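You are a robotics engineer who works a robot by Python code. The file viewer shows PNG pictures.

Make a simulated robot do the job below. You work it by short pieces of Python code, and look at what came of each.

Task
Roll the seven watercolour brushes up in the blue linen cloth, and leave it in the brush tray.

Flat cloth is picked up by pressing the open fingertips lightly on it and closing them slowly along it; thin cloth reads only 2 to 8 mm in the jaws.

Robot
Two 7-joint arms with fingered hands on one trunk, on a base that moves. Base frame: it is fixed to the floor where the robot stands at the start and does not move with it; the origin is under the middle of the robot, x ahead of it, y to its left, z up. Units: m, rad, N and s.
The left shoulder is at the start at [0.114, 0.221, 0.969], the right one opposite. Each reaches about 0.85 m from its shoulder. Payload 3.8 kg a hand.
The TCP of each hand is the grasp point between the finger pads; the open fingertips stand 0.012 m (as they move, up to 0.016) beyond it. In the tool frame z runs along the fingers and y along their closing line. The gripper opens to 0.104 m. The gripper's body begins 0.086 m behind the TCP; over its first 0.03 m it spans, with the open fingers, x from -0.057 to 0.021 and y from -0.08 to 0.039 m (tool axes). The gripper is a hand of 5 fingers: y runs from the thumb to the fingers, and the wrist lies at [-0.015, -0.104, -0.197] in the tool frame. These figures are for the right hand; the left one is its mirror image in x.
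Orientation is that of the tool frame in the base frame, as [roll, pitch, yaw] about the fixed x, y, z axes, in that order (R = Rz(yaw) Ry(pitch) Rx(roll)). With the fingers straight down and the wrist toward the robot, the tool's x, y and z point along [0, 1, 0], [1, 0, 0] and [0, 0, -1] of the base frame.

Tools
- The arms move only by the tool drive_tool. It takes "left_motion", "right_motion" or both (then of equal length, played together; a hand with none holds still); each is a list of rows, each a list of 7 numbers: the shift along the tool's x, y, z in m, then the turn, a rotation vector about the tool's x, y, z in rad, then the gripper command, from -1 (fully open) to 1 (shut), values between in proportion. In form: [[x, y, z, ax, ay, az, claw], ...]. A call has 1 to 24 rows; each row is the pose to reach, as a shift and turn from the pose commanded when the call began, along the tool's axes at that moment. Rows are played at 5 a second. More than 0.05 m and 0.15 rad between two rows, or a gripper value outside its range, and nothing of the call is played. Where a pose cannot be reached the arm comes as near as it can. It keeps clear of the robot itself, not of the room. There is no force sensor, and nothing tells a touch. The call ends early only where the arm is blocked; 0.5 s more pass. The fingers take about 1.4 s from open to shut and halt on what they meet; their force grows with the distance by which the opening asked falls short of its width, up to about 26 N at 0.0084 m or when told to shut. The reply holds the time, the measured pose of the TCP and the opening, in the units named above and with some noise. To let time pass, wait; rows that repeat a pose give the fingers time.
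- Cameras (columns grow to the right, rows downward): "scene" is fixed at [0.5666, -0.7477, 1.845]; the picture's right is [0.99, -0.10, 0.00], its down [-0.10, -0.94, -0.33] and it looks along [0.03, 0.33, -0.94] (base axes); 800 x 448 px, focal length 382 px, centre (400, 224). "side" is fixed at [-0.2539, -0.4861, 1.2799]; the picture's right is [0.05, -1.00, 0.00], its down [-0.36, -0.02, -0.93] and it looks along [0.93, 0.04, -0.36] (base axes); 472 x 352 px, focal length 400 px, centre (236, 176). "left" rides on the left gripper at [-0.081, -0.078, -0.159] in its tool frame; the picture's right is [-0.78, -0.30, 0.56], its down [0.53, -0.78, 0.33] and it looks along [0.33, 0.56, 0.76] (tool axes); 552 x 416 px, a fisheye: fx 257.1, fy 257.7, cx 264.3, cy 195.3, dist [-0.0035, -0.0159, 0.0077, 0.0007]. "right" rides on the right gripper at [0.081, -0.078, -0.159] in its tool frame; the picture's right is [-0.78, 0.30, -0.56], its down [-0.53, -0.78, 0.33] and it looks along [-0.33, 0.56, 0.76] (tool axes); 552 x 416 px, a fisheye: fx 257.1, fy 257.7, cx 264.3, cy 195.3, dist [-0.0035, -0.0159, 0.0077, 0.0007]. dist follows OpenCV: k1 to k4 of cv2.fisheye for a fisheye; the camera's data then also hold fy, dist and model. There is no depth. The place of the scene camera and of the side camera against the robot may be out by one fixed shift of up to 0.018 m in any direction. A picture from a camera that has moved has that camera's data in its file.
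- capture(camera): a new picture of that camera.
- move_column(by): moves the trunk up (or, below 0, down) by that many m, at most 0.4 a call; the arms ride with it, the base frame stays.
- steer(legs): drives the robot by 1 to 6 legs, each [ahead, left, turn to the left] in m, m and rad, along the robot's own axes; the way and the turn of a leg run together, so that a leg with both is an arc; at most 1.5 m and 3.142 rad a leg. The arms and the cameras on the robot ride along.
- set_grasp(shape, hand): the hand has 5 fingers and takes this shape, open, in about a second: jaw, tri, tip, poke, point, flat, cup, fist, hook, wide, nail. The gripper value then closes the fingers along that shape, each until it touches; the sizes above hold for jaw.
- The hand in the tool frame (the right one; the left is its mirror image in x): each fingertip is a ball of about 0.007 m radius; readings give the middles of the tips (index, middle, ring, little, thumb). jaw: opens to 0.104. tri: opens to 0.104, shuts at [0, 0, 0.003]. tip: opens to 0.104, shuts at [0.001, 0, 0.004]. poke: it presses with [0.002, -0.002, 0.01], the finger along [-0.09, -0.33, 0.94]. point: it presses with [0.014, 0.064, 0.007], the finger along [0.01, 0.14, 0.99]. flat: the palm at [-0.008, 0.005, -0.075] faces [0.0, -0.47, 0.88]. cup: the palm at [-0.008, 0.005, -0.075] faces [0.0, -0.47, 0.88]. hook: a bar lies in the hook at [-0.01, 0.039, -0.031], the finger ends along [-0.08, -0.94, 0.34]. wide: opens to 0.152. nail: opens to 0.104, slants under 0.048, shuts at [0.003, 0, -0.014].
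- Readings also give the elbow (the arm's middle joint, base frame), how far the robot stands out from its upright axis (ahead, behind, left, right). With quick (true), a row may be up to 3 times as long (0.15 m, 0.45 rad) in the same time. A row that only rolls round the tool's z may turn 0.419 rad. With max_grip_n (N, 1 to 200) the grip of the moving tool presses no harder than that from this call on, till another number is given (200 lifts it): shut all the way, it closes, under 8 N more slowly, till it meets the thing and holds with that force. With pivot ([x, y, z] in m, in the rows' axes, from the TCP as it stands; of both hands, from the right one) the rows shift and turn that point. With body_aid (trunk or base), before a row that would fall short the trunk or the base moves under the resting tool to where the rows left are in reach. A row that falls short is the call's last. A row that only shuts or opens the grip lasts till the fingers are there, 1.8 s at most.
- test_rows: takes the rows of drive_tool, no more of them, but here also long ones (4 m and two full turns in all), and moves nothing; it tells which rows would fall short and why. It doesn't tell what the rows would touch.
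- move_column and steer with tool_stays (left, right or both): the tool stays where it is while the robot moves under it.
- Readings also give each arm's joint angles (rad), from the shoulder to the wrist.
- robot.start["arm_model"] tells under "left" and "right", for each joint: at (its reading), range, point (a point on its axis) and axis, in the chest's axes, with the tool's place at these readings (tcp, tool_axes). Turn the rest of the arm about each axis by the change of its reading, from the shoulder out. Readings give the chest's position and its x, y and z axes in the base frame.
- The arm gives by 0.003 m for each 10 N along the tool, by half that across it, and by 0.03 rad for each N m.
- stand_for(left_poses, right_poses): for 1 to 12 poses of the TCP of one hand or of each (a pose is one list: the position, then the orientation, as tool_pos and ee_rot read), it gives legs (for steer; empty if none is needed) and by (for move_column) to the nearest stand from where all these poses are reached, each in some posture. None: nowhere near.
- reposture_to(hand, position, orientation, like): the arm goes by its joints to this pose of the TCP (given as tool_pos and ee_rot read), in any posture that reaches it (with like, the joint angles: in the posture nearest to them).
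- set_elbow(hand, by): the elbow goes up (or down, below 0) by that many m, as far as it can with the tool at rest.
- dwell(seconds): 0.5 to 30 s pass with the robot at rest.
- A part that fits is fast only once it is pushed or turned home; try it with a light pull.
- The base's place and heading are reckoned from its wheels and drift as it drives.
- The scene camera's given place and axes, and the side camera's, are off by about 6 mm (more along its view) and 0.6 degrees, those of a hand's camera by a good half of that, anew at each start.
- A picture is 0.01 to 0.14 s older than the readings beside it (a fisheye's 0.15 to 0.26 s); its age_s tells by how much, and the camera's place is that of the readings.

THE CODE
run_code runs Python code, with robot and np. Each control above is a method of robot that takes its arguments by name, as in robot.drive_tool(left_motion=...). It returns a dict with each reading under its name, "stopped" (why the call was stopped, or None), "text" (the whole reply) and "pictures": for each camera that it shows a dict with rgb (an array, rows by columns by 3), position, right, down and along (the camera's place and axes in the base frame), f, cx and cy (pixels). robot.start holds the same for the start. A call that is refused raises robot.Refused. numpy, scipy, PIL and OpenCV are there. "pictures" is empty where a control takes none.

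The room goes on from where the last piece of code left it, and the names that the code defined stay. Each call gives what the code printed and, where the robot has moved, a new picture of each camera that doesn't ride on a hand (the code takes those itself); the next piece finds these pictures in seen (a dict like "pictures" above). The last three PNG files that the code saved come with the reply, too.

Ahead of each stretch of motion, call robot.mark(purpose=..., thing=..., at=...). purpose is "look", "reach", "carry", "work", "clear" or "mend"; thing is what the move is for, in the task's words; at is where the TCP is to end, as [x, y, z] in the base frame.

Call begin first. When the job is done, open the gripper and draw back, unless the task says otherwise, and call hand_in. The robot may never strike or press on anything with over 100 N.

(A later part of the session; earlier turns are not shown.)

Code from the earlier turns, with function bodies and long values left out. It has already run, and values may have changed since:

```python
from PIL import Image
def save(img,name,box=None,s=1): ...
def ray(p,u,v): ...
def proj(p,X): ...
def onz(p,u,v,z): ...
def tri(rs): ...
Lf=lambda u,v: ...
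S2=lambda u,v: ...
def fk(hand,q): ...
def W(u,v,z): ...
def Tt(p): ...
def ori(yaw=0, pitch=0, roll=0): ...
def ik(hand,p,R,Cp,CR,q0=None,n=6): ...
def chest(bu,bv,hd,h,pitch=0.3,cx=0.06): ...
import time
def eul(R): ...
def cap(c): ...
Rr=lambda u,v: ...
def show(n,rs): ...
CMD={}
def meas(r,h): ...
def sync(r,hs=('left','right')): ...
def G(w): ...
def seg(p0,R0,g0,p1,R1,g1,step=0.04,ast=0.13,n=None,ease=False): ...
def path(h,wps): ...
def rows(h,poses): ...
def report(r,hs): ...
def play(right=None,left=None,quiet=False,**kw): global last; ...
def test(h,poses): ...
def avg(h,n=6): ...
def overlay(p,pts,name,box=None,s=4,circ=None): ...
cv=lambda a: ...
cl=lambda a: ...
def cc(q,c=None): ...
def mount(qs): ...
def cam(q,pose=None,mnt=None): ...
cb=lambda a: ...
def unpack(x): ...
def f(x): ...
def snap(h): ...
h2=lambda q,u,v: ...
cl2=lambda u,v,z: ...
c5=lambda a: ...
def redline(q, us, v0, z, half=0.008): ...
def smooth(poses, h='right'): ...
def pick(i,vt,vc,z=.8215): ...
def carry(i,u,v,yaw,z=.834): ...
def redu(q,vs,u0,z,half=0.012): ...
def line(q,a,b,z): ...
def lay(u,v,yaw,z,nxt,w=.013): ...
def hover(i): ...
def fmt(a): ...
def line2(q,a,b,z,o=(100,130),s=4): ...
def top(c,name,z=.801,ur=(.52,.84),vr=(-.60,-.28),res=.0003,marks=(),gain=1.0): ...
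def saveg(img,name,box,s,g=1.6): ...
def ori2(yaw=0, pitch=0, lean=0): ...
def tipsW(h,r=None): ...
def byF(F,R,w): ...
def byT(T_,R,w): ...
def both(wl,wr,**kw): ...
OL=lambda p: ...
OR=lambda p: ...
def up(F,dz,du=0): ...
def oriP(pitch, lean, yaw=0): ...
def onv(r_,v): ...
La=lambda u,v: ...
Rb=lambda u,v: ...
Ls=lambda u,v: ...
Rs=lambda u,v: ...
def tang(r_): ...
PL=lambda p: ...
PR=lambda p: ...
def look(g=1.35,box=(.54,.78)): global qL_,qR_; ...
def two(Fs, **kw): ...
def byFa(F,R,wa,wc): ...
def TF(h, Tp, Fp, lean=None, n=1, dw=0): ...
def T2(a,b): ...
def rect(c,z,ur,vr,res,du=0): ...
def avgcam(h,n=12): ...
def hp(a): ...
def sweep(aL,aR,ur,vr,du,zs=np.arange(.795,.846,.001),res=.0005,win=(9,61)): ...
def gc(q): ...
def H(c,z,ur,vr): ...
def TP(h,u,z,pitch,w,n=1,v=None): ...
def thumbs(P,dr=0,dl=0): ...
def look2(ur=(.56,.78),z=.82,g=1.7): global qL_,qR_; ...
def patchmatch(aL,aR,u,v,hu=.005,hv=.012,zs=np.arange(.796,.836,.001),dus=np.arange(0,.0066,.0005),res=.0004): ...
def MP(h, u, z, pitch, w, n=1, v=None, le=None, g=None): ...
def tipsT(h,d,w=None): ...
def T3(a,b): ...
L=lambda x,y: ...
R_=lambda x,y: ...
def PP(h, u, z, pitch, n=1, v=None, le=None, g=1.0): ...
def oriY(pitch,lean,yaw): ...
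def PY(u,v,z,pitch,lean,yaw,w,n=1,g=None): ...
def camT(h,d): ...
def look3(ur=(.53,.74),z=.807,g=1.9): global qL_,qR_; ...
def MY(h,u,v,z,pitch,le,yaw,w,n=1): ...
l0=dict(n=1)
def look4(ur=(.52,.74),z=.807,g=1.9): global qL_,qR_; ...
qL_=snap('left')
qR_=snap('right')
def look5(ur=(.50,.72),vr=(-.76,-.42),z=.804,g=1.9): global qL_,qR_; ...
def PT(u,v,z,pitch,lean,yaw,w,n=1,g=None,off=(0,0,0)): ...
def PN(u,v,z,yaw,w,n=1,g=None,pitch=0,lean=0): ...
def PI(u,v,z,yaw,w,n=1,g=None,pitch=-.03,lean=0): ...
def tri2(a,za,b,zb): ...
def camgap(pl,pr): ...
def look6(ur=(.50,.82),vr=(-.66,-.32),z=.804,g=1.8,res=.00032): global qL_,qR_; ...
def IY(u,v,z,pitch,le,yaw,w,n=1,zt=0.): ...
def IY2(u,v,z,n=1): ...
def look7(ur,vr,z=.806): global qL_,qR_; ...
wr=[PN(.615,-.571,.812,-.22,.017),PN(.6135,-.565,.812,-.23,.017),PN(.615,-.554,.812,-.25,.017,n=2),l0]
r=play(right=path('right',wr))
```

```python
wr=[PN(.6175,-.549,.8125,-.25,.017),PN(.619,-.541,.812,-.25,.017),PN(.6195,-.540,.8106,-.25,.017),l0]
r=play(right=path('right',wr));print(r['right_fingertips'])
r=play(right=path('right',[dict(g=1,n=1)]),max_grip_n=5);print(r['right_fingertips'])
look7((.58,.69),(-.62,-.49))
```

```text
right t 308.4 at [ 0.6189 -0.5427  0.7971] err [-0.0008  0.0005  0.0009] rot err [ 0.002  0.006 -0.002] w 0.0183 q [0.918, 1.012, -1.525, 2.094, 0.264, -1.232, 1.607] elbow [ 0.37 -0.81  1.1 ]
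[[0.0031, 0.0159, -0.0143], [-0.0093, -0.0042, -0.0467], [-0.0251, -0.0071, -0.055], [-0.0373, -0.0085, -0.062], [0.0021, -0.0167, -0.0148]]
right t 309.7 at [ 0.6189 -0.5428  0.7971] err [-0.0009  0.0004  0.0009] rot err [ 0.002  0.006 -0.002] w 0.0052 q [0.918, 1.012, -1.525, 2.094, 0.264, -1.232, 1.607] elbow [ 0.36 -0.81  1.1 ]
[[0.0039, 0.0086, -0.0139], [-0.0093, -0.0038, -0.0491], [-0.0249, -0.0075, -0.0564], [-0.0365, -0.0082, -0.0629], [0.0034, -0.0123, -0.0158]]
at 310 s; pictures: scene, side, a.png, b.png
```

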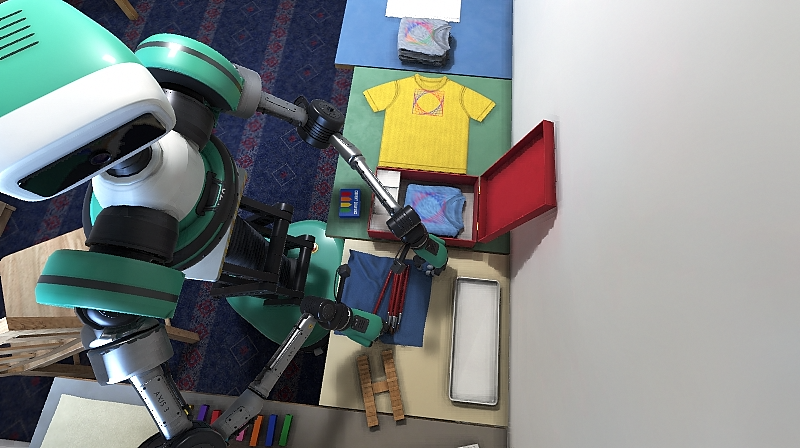

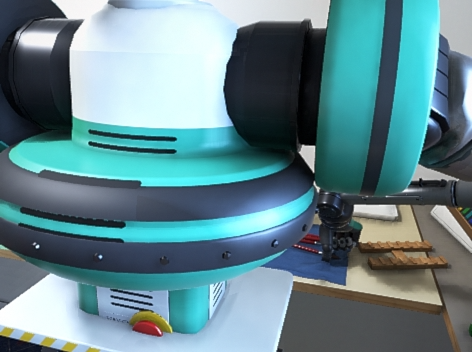

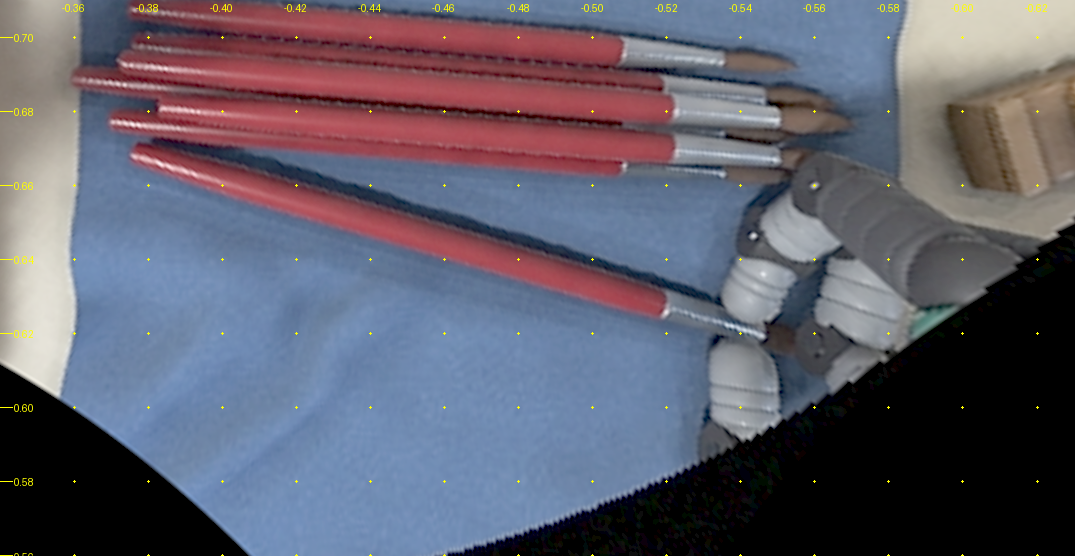

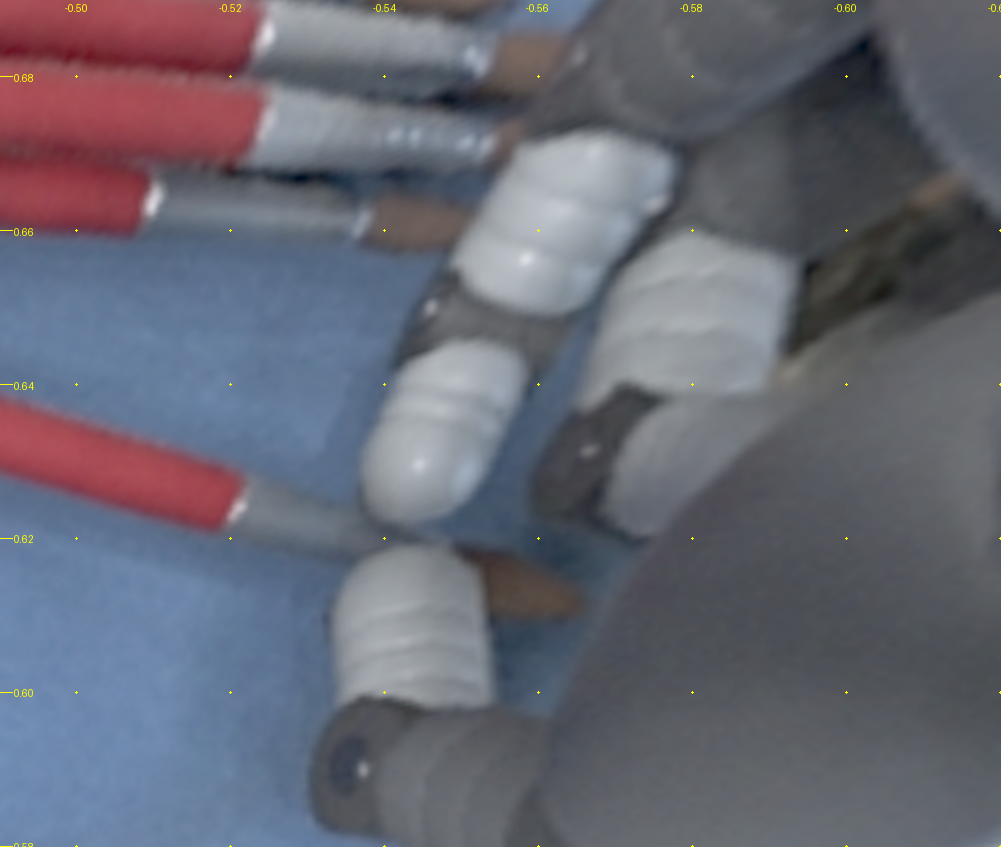

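```python
robot.mark(purpose='mend',thing='rearmost watercolour brush',at=W(.618,-.543,.822).tolist())
r=play(right=path('right',[PN(.619,-.540,.815,-.25,0,g=1),PN(.618,-.540,.823,-.25,0,g=1,lean=.01),PN(.617,-.540,.832,-.25,0,g=1,lean=.03),PN(.617,-.540,.836,-.25,0,g=1,lean=.04)]),max_grip_n=9);print(r['right_fingertips'])
time.sleep(.4);qL_=snap('left');qR_=snap('right')
top(cam(qL_),'a.png',z=.83,ur=(.58,.73),vr=(-.63,-.34),res=.00027,gain=1.9)
top(cam(qR_),'b.png',z=.83,ur=(.58,.73),vr=(-.63,-.34),res=.00027,gain=1.9)
```

```text
right t 311.0 at [ 0.6175 -0.5439  0.8203] err [ 0.0001 -0.0013 -0.0012] rot err [ 0.005  0.002 -0.002] w 0.0023 q [0.955, 1.068, -1.522, 2.162, 0.309, -1.222, 1.611] elbow [ 0.36 -0.81  1.12]
[[0.0044, 0.0086, -0.0128], [-0.008, -0.0021, -0.0595], [-0.0251, -0.0064, -0.0651], [-0.0373, -0.0062, -0.0697], [0.0026, -0.0111, -0.0149]]
at 311 s; pictures: scene, side, a.png, b.png
```

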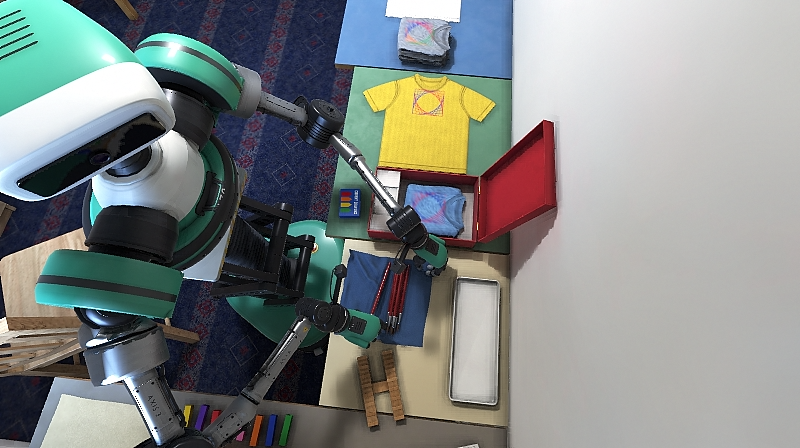

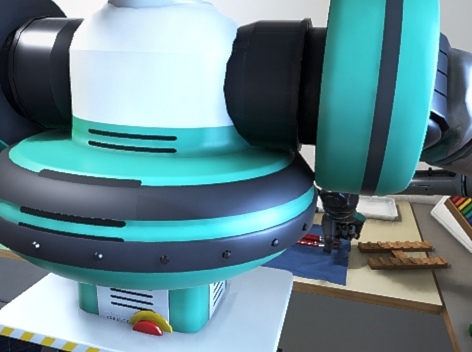

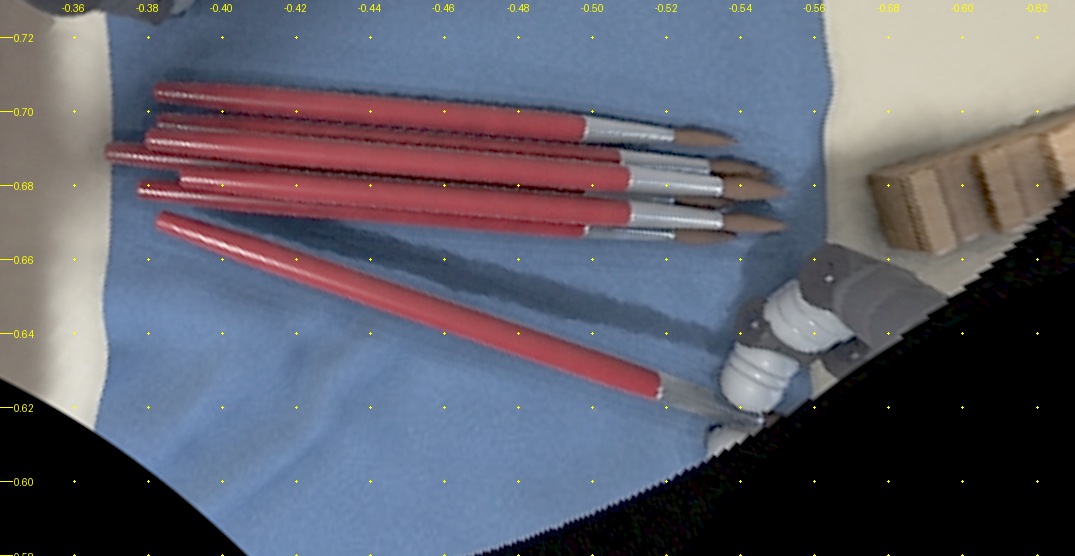

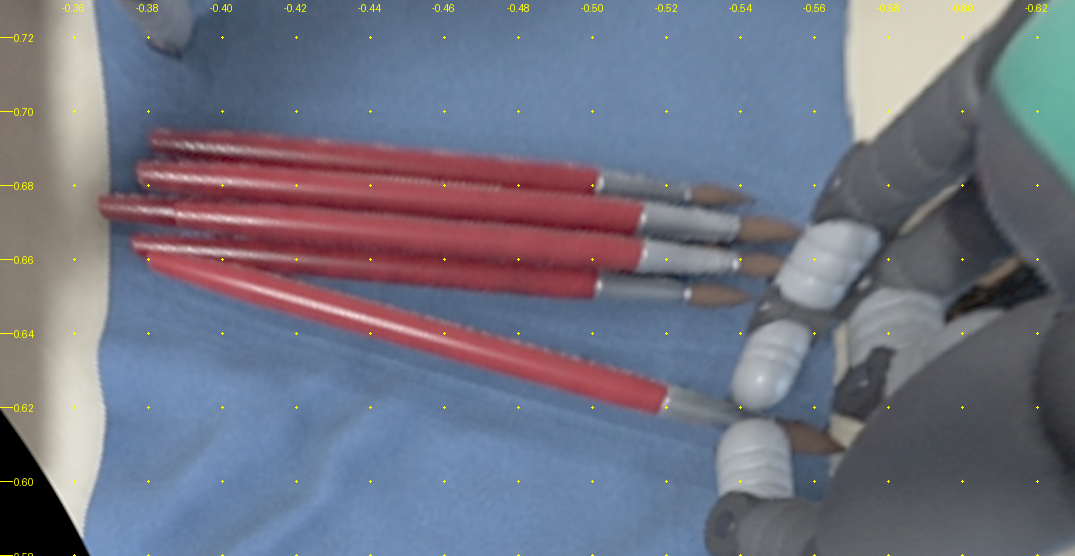

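```python
print(tri2((.671,-.383),.83,(.660,-.380),.83))
print('ref butt 3rd',tri2((.6885,-.369),.83,(.6745,-.367),.83))
print('ferrule start',tri2((.6255,-.519),.83,(.622,-.520),.83))
print('front rod butt',tri2((.705,-.382),.83,(.692,-.381),.83),'ferr',tri2((.6955,-.498),.83,(.681,-.502),.83))
print('big top butt',tri2((.6925,-.379),.83,(.683,-.377),.83),'ferr',tri2((.682,-.510),.83,(.672,-.5135),.83))
```

```text
(array([ 0.6694, -0.3789,  0.8155]), array([ 0.6681, -0.3739,  0.817 ]))
ref butt 3rd (array([ 0.6884, -0.3618,  0.8106]), array([ 0.6873, -0.3572,  0.8123]))
ferrule start (array([ 0.6236, -0.5216,  0.8253]), array([ 0.6237, -0.522 ,  0.8255]))
front rod butt (array([ 0.7067, -0.3769,  0.8125]), array([ 0.7059, -0.3734,  0.8134])) ferr (array([ 0.6963, -0.5069,  0.8089]), array([ 0.6965, -0.5088,  0.8097]))
big top butt (array([ 0.6927, -0.3751,  0.8175]), array([ 0.6919, -0.3714,  0.8186])) ferr (array([ 0.6813, -0.5172,  0.8156]), array([ 0.6816, -0.519 ,  0.8165]))
at 311 s; pictures: none, as the robot has not moved
```

```python
robot.mark(purpose='mend',thing='rearmost watercolour brush',at=W(.69,-.547,.825).tolist())
wr=[PN(.620,-.541,.846,-.25,0,g=1,lean=.12,n=2),PN(.628,-.541,.851,-.22,0,g=1,lean=.17,n=1,pitch=.03)]
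b=path('right',wr);print(camgap(path('left',[l0]),b+path('right',[PN(.69,-.543,.824,-.025,0,g=1,lean=.13,pitch=.25,n=1)])))
r=play(right=b);print(r['right_fingertips'])
time.sleep(.4);qL_=snap('left');qR_=snap('right')
top(cam(qL_),'a.png',z=.84,ur=(.58,.73),vr=(-.63,-.34),res=.00027,gain=1.9)
top(cam(qR_),'b.png',z=.84,ur=(.58,.73),vr=(-.63,-.34),res=.00027,gain=1.9)
```

```text
[0.132, 0.134, 0.13, 0.064]
right t 312.1 at [ 0.6268 -0.541   0.837 ] err [-0.0017  0.0006  0.0007] rot err [0.006 0.003 0.003] w 0.0018 q [0.965, 1.147, -1.475, 2.168, 0.408, -1.049, 1.592] elbow [ 0.34 -0.83  1.13]
[[0.0044, 0.0086, -0.0128], [-0.008, -0.0021, -0.0595], [-0.0254, -0.0049, -0.0654], [-0.038, -0.0053, -0.0705], [0.0026, -0.0111, -0.0149]]
at 312 s; pictures: scene, side, a.png, b.png
```

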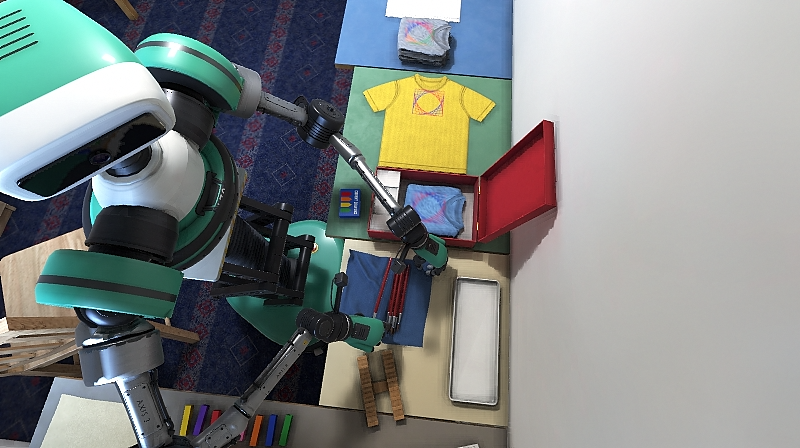

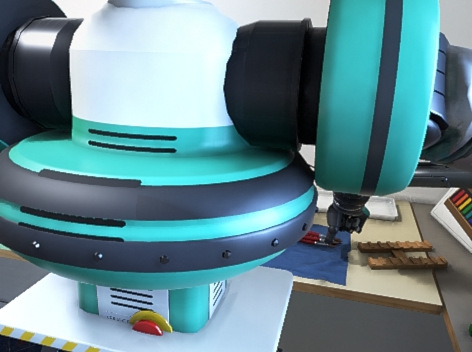

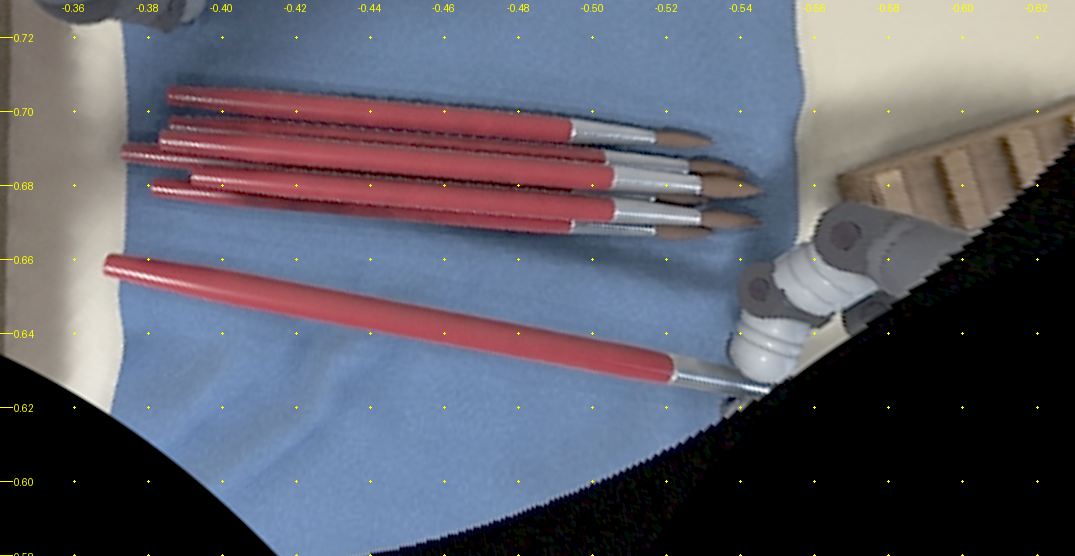

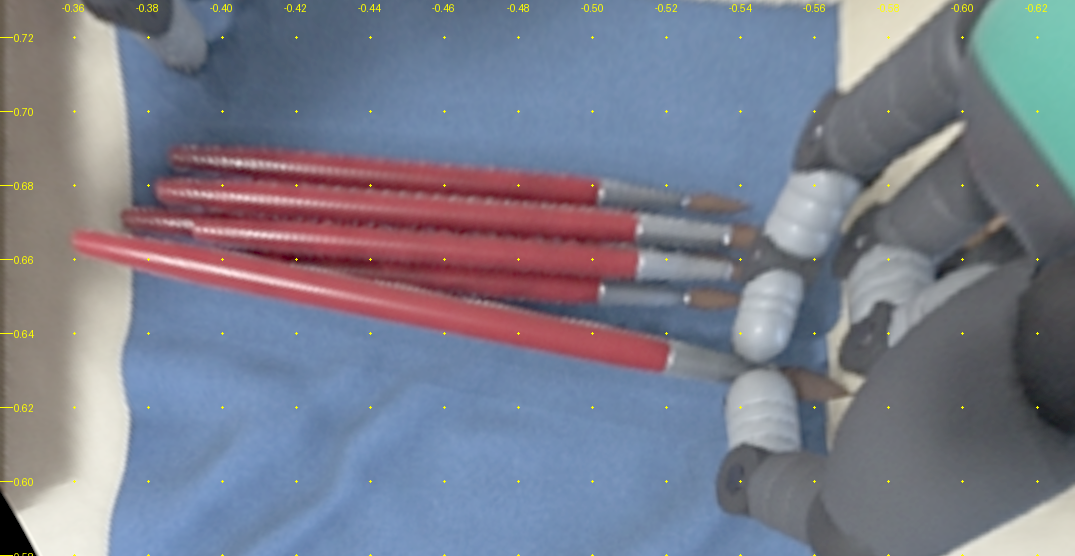

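```python
B=tri2((.6585,-.368),.84,(.6655,-.360),.84);F=tri2((.6305,-.522),.84,(.634,-.521),.84);print(B,F)
B=(B[0]+B[1])/2+np.array([0,0,-.004]);F=(F[0]+F[1])/2+np.array([0,0,-.002])
p,R=CMD['right'][:2]
Bt=R.T@(W(*B)-p);Ft=R.T@(W(*F)-p);print(Bt,Ft)
from scipy.optimize import least_squares
def hold(Btar,Ftar,pitch,n=1,g=1.0):
    def f(x):
        R=oriY(pitch,x[0],x[1]);d=Tt(R@(Bt-Ft));t=np.array(Btar)-np.array(Ftar)
        return d/np.linalg.norm(d)-t/np.linalg.norm(t)
    x=least_squares(f,[.1,0]).x;R=oriY(pitch,*x);print('lean,yaw',x.round(3))
    return dict(p=W(*Ftar)-R@Ft,R=R,g=g,n=n)
h1=hold((.7025,-.375,.834),(.6925,-.523,.836),.22,n=4)
b=path('right',[h1]);print(camgap(path('left',[l0]),b));test('right',b)
r=play(right=smooth(b))
time.sleep(.4);qL_=snap('left');qR_=snap('right')
top(cam(qL_),'a.png',z=.815,ur=(.63,.75),vr=(-.63,-.34),res=.00027,gain=1.9)
top(cam(qR_),'b.png',z=.815,ur=(.63,.75),vr=(-.63,-.34),res=.00027,gain=1.9)
print(Tt(cam(qL_)['position']),Tt(cam(qR_)['position']))
```

```text
(array([ 0.6605, -0.372 ,  0.8498]), array([ 0.659 , -0.368 ,  0.8517])) (array([ 0.6322, -0.5194,  0.8444]), array([ 0.6324, -0.5197,  0.8445]))
[ 0.1736 -0.0072  0.0194] [ 0.0231 -0.0012 -0.0023]
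lean,yaw [ 0.12  -0.111]
[0.11, 0.092, 0.076, 0.063]
every row is in reach
right fingertips at the last pose, as now bent (base frame): [[0.574, -0.676, 0.843], [0.568, -0.694, 0.888], [0.561, -0.71, 0.893], [0.557, -0.722, 0.897], [0.556, -0.673, 0.848]]
right t 313.6 at [ 0.6897 -0.5433  0.8315] err [-0.0004  0.0022  0.0007] rot err [-0.     0.002  0.001] w 0.0018 q [1.138, 0.967, -1.475, 1.813, 0.873, -1.021, 1.15] elbow [ 0.4  -0.8   1.13]
[ 0.6894 -0.4295  0.9926] [ 0.6613 -0.4797  1.0094]
at 314 s; pictures: scene, side, a.png, b.png
```

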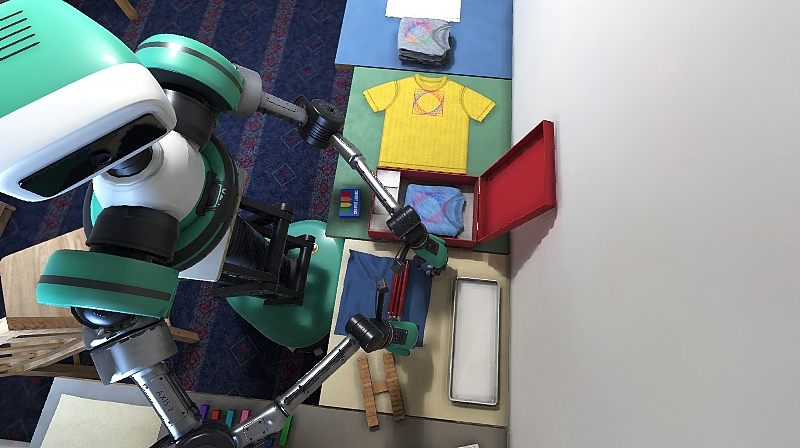

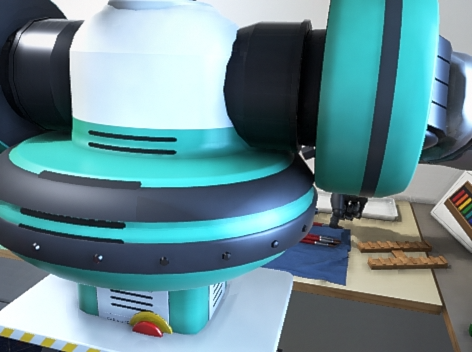

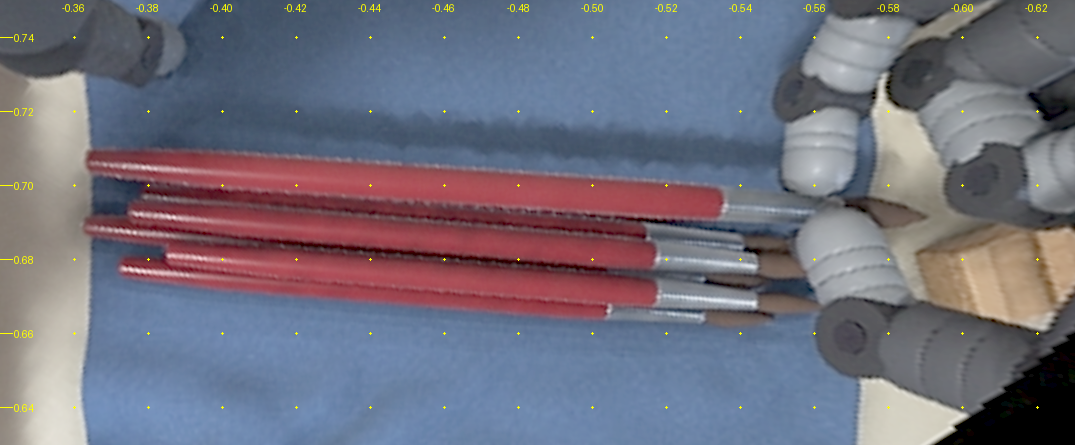

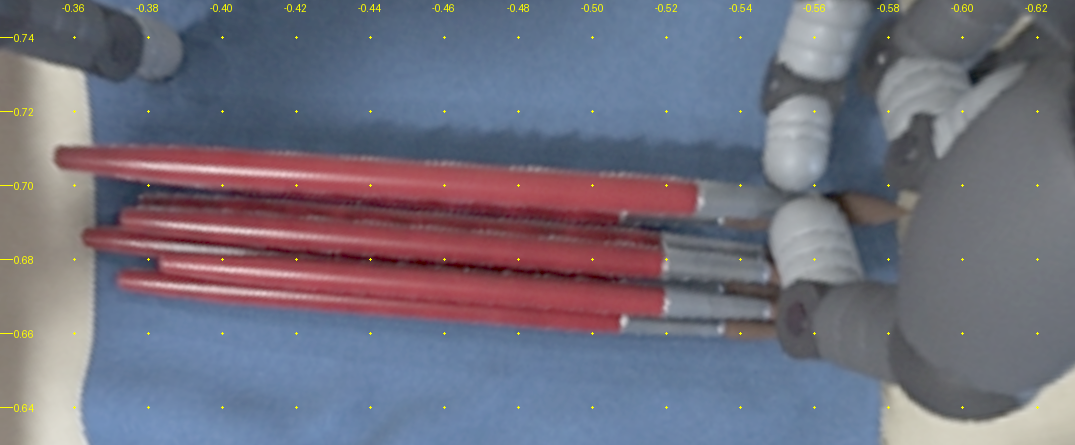

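```python
h2=hold((.7002,-.377,.821),(.690,-.525,.824),.22,n=2);h3=hold((.7002,-.377,.8135),(.690,-.525,.8165),.22,n=2)
r=play(right=path('right',[h2,h3,l0]))
r=play(right=path('right',[dict(g=G(.017),n=3)]));print(r['right_fingertips'])
time.sleep(.4);qL_=snap('left');qR_=snap('right')
top(cam(qL_),'a.png',z=.812,ur=(.63,.75),vr=(-.63,-.34),res=.00027,gain=1.9)
top(cam(qR_),'b.png',z=.812,ur=(.63,.75),vr=(-.63,-.34),res=.00027,gain=1.9)
```

```text
lean,yaw [ 0.113 -0.114]
lean,yaw [ 0.113 -0.114]
right t 314.7 at [ 0.6874 -0.5473  0.8106] err [-0.0002  0.0003 -0.0009] rot err [-0.003  0.003 -0.   ] w 0.0023 q [1.103, 0.951, -1.485, 1.785, 0.831, -0.991, 1.164] elbow [ 0.4  -0.8   1.12]
right t 316.4 at [ 0.6875 -0.5478  0.811 ] err [-0.0001 -0.0002 -0.0005] rot err [-0.004  0.003  0.001] w 0.0156 q [1.103, 0.953, -1.485, 1.785, 0.831, -0.991, 1.164] elbow [ 0.4  -0.8   1.12]
[[0.0031, 0.0161, -0.0125], [-0.0087, -0.0044, -0.0462], [-0.0255, -0.007, -0.0572], [-0.036, -0.0096, -0.0619], [0.0029, -0.0154, -0.0145]]
at 316 s; pictures: scene, side, a.png, b.png
```

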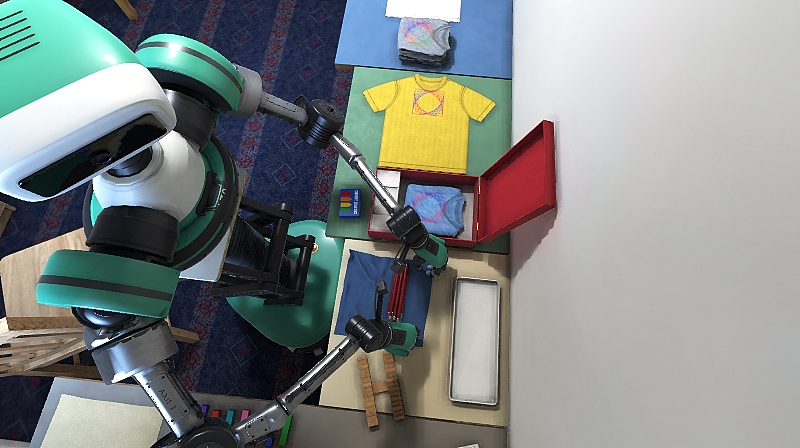

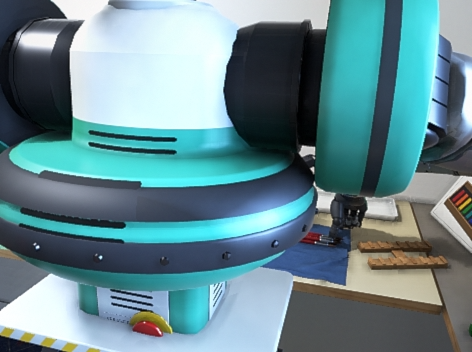

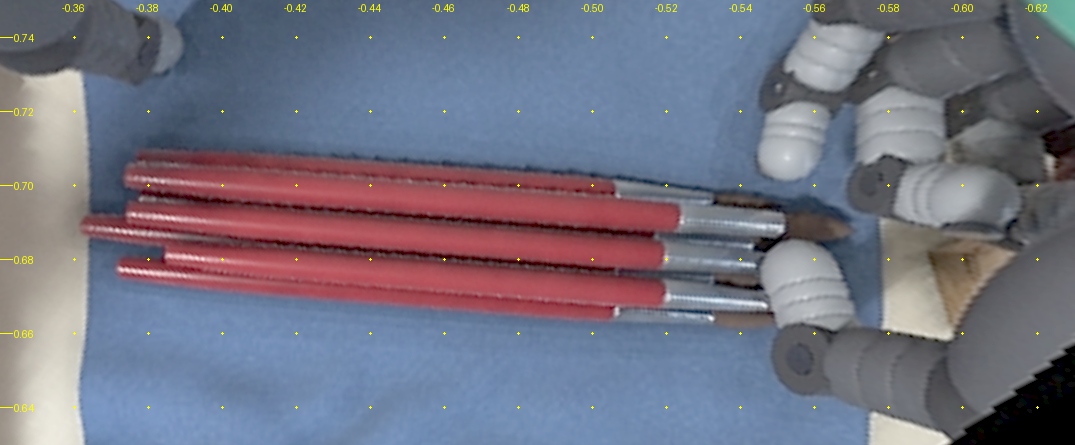

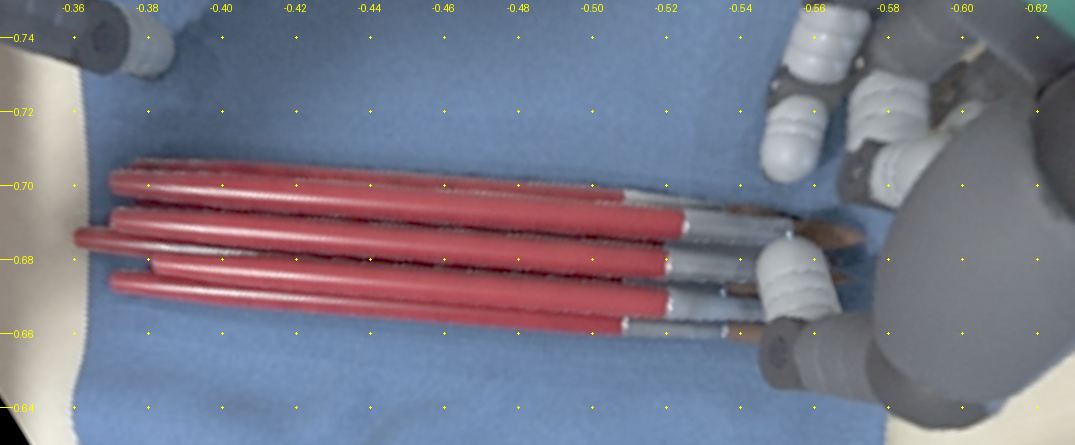

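```python
robot.mark(purpose='reach',thing='far edge of the blue linen cloth',at=W(.738,-.553,.825).tolist())
p=CMD['right'][0]
wr=[dict(p=p+W(.001,-.001,.014),n=1),PY(.715,-.556,.856,.08,.17,0,.03,n=2)]
wl=[MY('left',.7648,-.379,.812,.12,.14,-.2,.014),MY('left',.768,-.381,.820,.0,.11,-.2,.022,n=2)]
print(camgap(path('left',wl),path('right',wr)))
r=both(wl,wr,max_grip_n=26)
r=robot.set_grasp(shape='tri',hand='right');last=r;CMD['right'][2]=-1.
wr=[PY(.732,-.554,.852,0,.16,.06,.03,n=4),MY('right',.756,-.561,.824,-.06,.16,.08,.022,n=3),l0]
b=path('right',wr);print(camgap(path('left',[l0]),b));test('right',b)
r=play(right=b);print(r['right_fingertips'])
look6(ur=(.64,.80),vr=(-.62,-.33),z=.801,res=.00027)
```

```text
[0.059, 0.07, 0.084]
right t 317.5 at [ 0.7149 -0.5579  0.8599] err [-0.0004 -0.0013  0.0005] rot err [ 0.002 -0.003 -0.004] w 0.0302 q [1.134, 1.045, -1.429, 1.834, 0.869, -0.869, 1.019] elbow [ 0.38 -0.81  1.14]
left t 317.5 at [ 0.747  -0.3852  0.8254] err [-0.0017  0.0004  0.0005] rot err [-0.002  0.003 -0.004] w 0.0225 q [0.784, 0.293, -1.037, 1.492, 0.344, -1.131, 0.866] elbow [ 0.44 -0.07  1.01]
left tips [[0.7648, -0.3982, 0.8224], [0.7681, -0.3809, 0.8196], [0.73, -0.3811, 0.8222]] [[-0.0089, 0.0183, 0.0035], [0.009, 0.0181, 0.0044], [0.001, -0.0192, 0.0026]]
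right tips [[0.7375, -0.557, 0.8715], [0.7144, -0.573, 0.9037], [0.6939, -0.5575, 0.8761]] [[0.0019, 0.0212, -0.0137], [-0.0087, -0.0044, -0.0462], [0.0016, -0.0226, -0.0148]]
[0.083, 0.082, 0.081, 0.081, 0.078, 0.076, 0.077, 0.077]
every row is in reach
right fingertips at the last pose, as now bent (base frame): [[0.664, -0.694, 0.83], [0.661, -0.709, 0.826], [0.592, -0.727, 0.879], [0.589, -0.738, 0.883], [0.549, -0.686, 0.823]]
right t 320.5 at [ 0.7359 -0.5538  0.8274] err [-0.0012  0.0007 -0.0009] rot err [0.002 0.004 0.001] w 0.0228 q [1.045, 1.007, -1.433, 1.752, 0.675, -0.674, 1.037] elbow [ 0.38 -0.8   1.12]
[[0.009, 0.0155, 0.0038], [-0.0083, 0.0166, 0.0031], [-0.0255, -0.008, -0.0559], [-0.0357, -0.0079, -0.0617], [0.0015, -0.0157, 0.0024]]
at 320 s; pictures: scene, side, a.png, b.png, c.png
```

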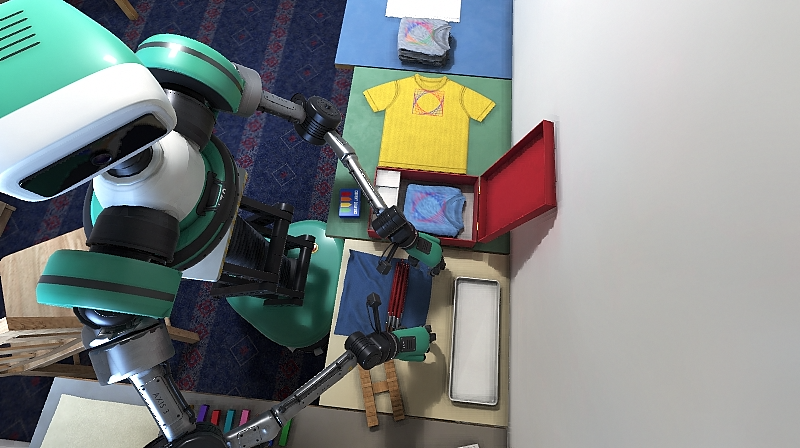

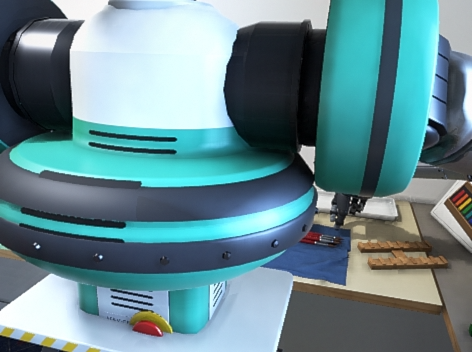

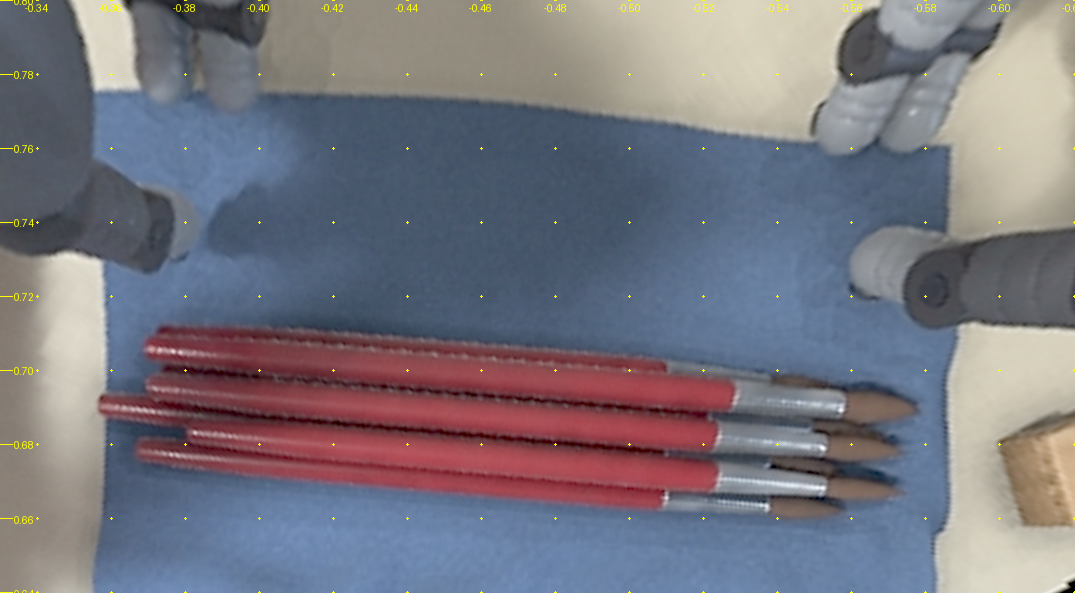

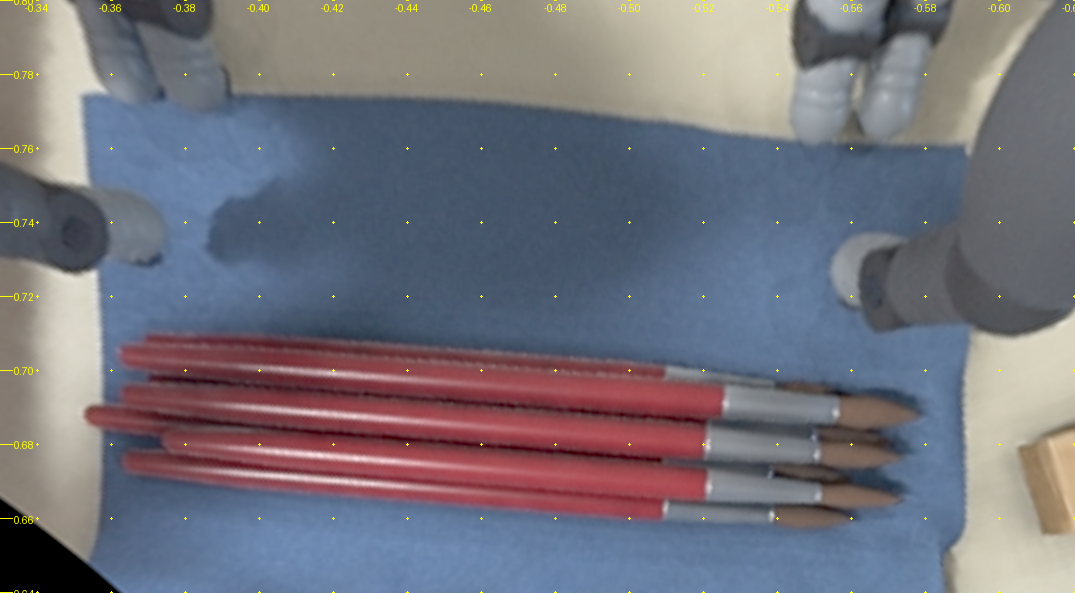

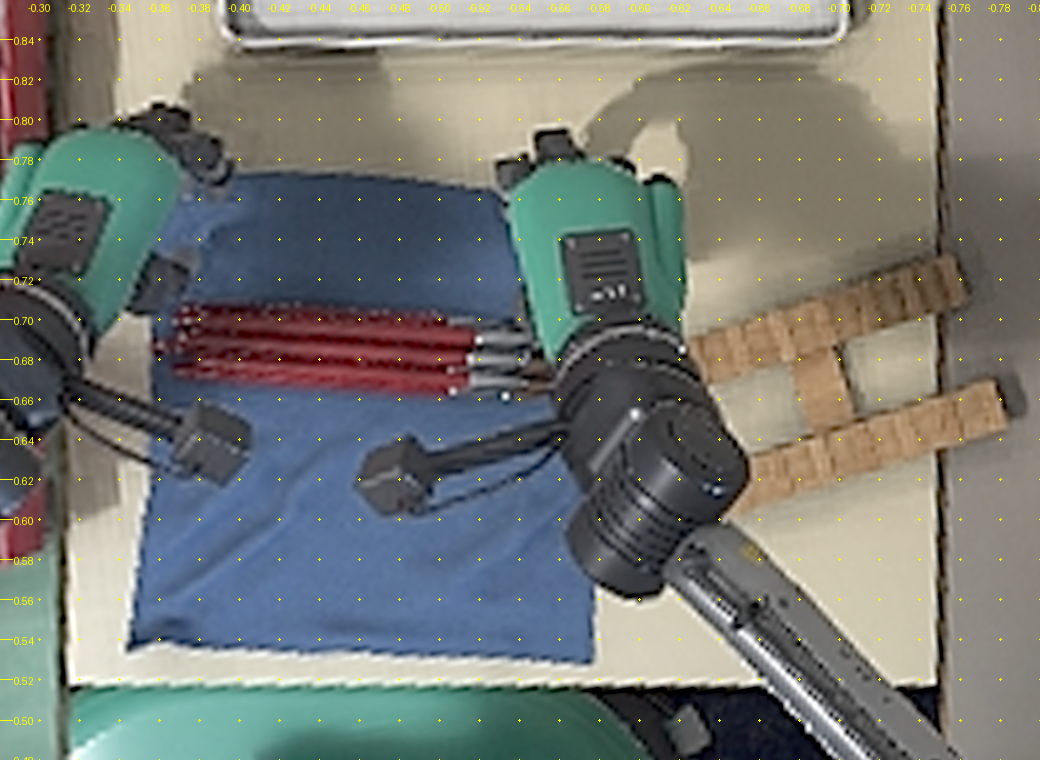

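```python
robot.mark(purpose='work',thing='far edge of the blue linen cloth',at=W(.728,-.553,.81).tolist())
def FL(u,z,w,n=1,p=-.05): return MY('left',u,-.382,z,p,.07,-.2,w,n)
def FR(u,z,w,n=1,p=-.06): return MY('right',u,-.561,z,p,.12,.06,w,n)
wl=[FL(.770,.812,.023,2),FL(.770,.8066,.023),l0];wr=[FR(.7575,.812,.023,2),FR(.7575,.8068,.023),l0]
print(camgap(path('left',wl),path('right',wr)))
r=both(wl,wr,max_grip_n=12)
wl=[FL(.751,.8068,.002,6,-.06),dict(g=1,n=2)];wr=[FR(.7385,.807,.002,6,-.08),dict(g=1,n=2)]
r=both(wl,wr,max_grip_n=12)
def look8(ur=(.64,.80),z=.81,g=1.9):
    global qL_,qR_
    time.sleep(.4);qL_=snap('left');qR_=snap('right')
    top(cam(qL_),'a.png',z=z,ur=ur,vr=(-.62,-.33),res=.00027,gain=g)
    top(cam(qR_),'b.png',z=z,ur=ur,vr=(-.62,-.33),res=.00027,gain=g)
    s=cap('side');Image.fromarray(s['rgb']).crop((270,190,400,300)).resize((910,770),Image.BICUBIC).save('c.png')
look8()
```

```text
[0.068, 0.06, 0.06, 0.06]
right t 321.8 at [ 0.7372 -0.5547  0.8134] err [-0.001  -0.0008  0.0027] rot err [-0.002 -0.001  0.004] w 0.0229 q [1.033, 0.963, -1.456, 1.721, 0.579, -0.707, 1.107] elbow [ 0.39 -0.8   1.12]
left t 321.8 at [ 0.7481 -0.3862  0.8129] err [-0.0018  0.0004  0.0026] rot err [-0.002 -0.001 -0.001] w 0.0237 q [0.763, 0.283, -1.066, 1.471, 0.253, -1.089, 0.897] elbow [ 0.44 -0.08  1.01]
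left tips [[0.7662, -0.3992, 0.8083], [0.7697, -0.3818, 0.8062], [0.7315, -0.382, 0.8067]] [[-0.0089, 0.0183, 0.0035], [0.009, 0.0181, 0.0044], [0.001, -0.0192, 0.0026]]
right tips [[0.7561, -0.5439, 0.8087], [0.7566, -0.5615, 0.8066], [0.7194, -0.5555, 0.8068]] [[0.0085, 0.0182, 0.0042], [-0.0093, 0.0176, 0.0041], [-0.0008, -0.0191, 0.0027]]
right t 324.4 at [ 0.7294 -0.5543  0.81  ] err [-0.0002 -0.0011 -0.0014] rot err [-0.     0.001  0.003] w 0.0074 q [1.004, 0.988, -1.445, 1.765, 0.515, -0.705, 1.154] elbow [ 0.38 -0.8   1.11]
left t 324.4 at [ 0.7395 -0.3888  0.8116] err [-0.0017 -0.0001  0.0007] rot err [ 0.001  0.002 -0.   ] w 0.0 q [0.744, 0.291, -1.072, 1.508, 0.223, -1.101, 0.918] elbow [ 0.44 -0.07  1.  ]
left tips [[0.7434, -0.397, 0.8068], [0.7412, -0.3766, 0.807], [0.7407, -0.3876, 0.8088]] [[-0.0074, 0.0035, 0.0049], [0.0121, -0.0026, 0.0029], [0.0011, -0.0008, 0.002]]
right tips [[0.7369, -0.5435, 0.8104], [0.7384, -0.5614, 0.8088], [0.7263, -0.5523, 0.8108]] [[0.0091, 0.0077, 0.0027], [-0.009, 0.008, 0.0022], [0.0011, -0.0033, 0.0004]]
at 324 s; pictures: scene, side, a.png, b.png, c.png
```

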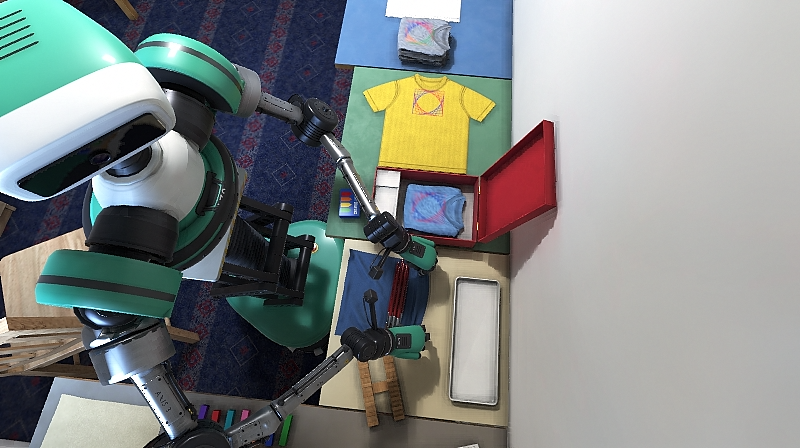

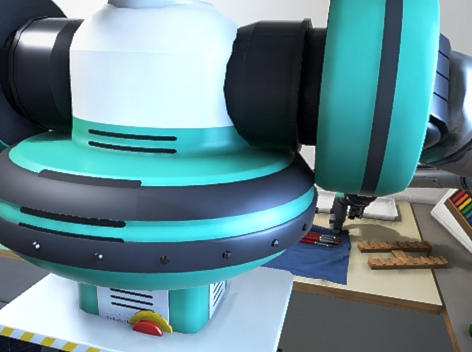

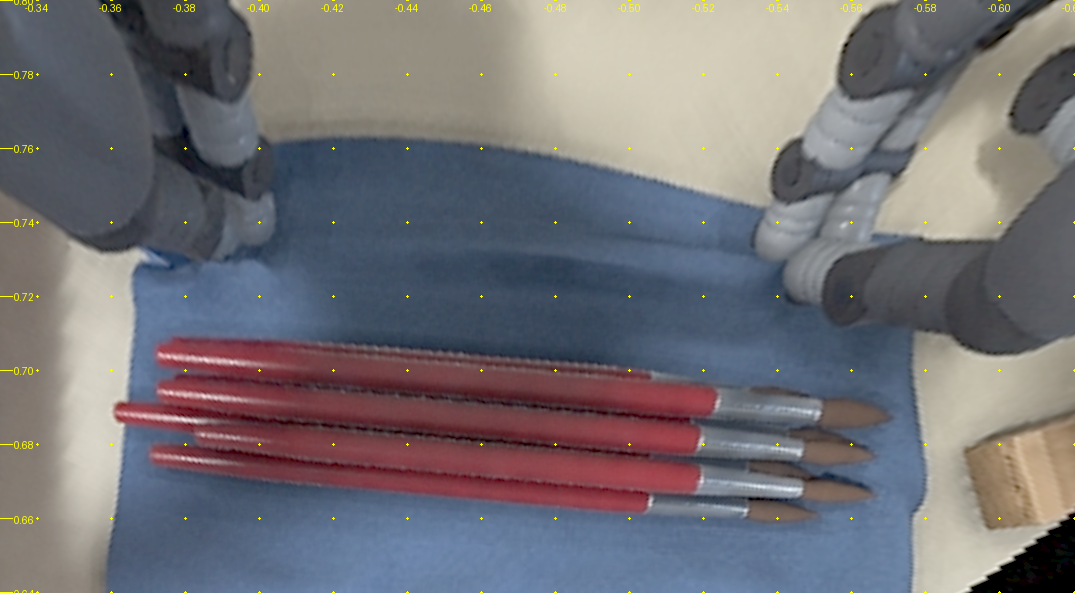

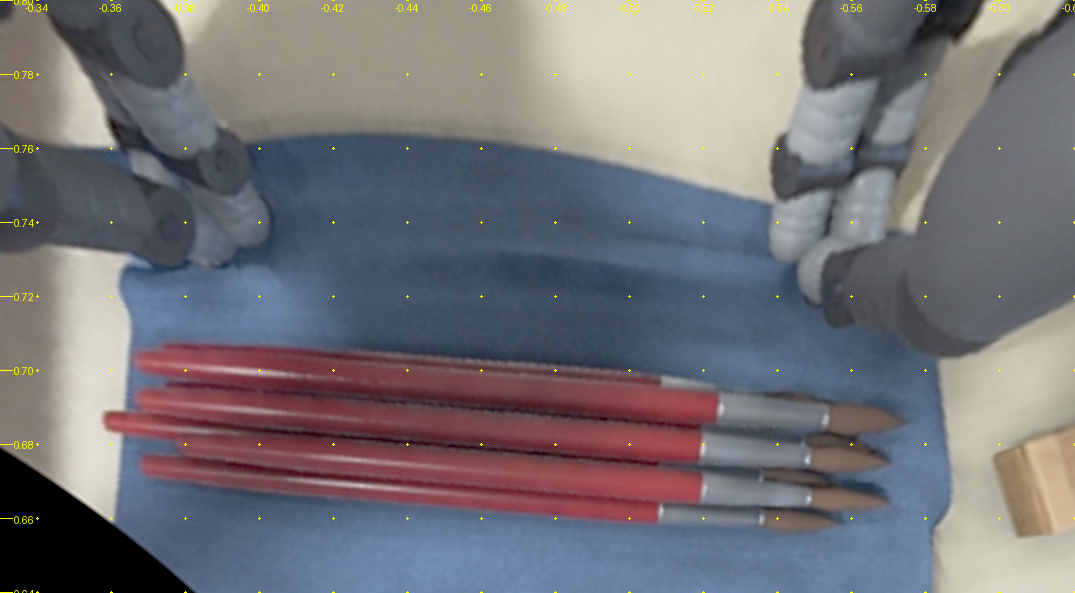

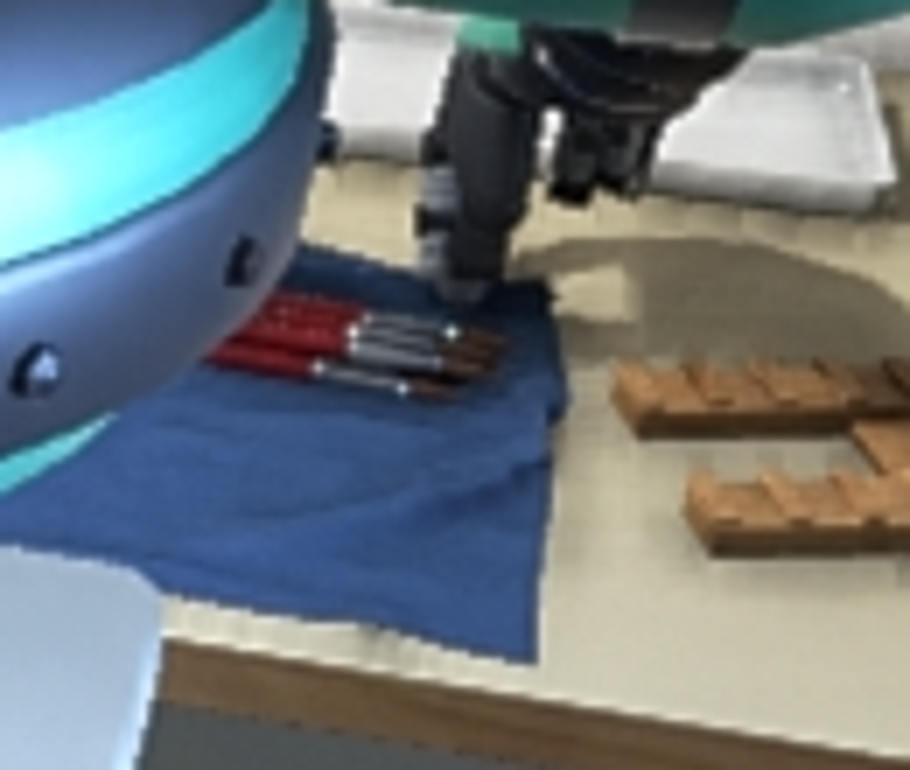

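```python
aL,aR=avgcam('left',8),avgcam('right',8)
def two(c1,c2,name,z,ur,vr,res=.0001,g=2.2):
    top(c1,'t1.png',z=z,ur=ur,vr=vr,res=res,gain=g);top(c2,'t2.png',z=z,ur=ur,vr=vr,res=res,gain=g)
    a,b=Image.open('t1.png'),Image.open('t2.png');im=Image.new('RGB',(a.width*2+6,a.height));im.paste(a,(0,0));im.paste(b,(a.width+6,0));im.save(name)
two(aL,aR,'a.png',.806,(.705,.775),(-.42,-.35))
two(aL,aR,'b.png',.806,(.695,.765),(-.595,-.525))
top(cap('scene'),'c.png',z=.803,ur=(.66,.82),vr=(-.62,-.32),res=.0003,gain=1.6)
t=robot.test_rows(right_motion=[[0,0,0,0,0,0,1]]);print({k:t[k] for k in t if 'width' in k or 'fingertips' in k})
```

```text
{'right fingertips at the last pose, as now bent (base frame)': [[0.609, -0.684, 0.81], [0.606, -0.702, 0.809], [0.586, -0.723, 0.873], [0.583, -0.735, 0.877], [0.597, -0.69, 0.811]]}
at 324 s; pictures: scene, side, t2.png, b.png, c.png
```

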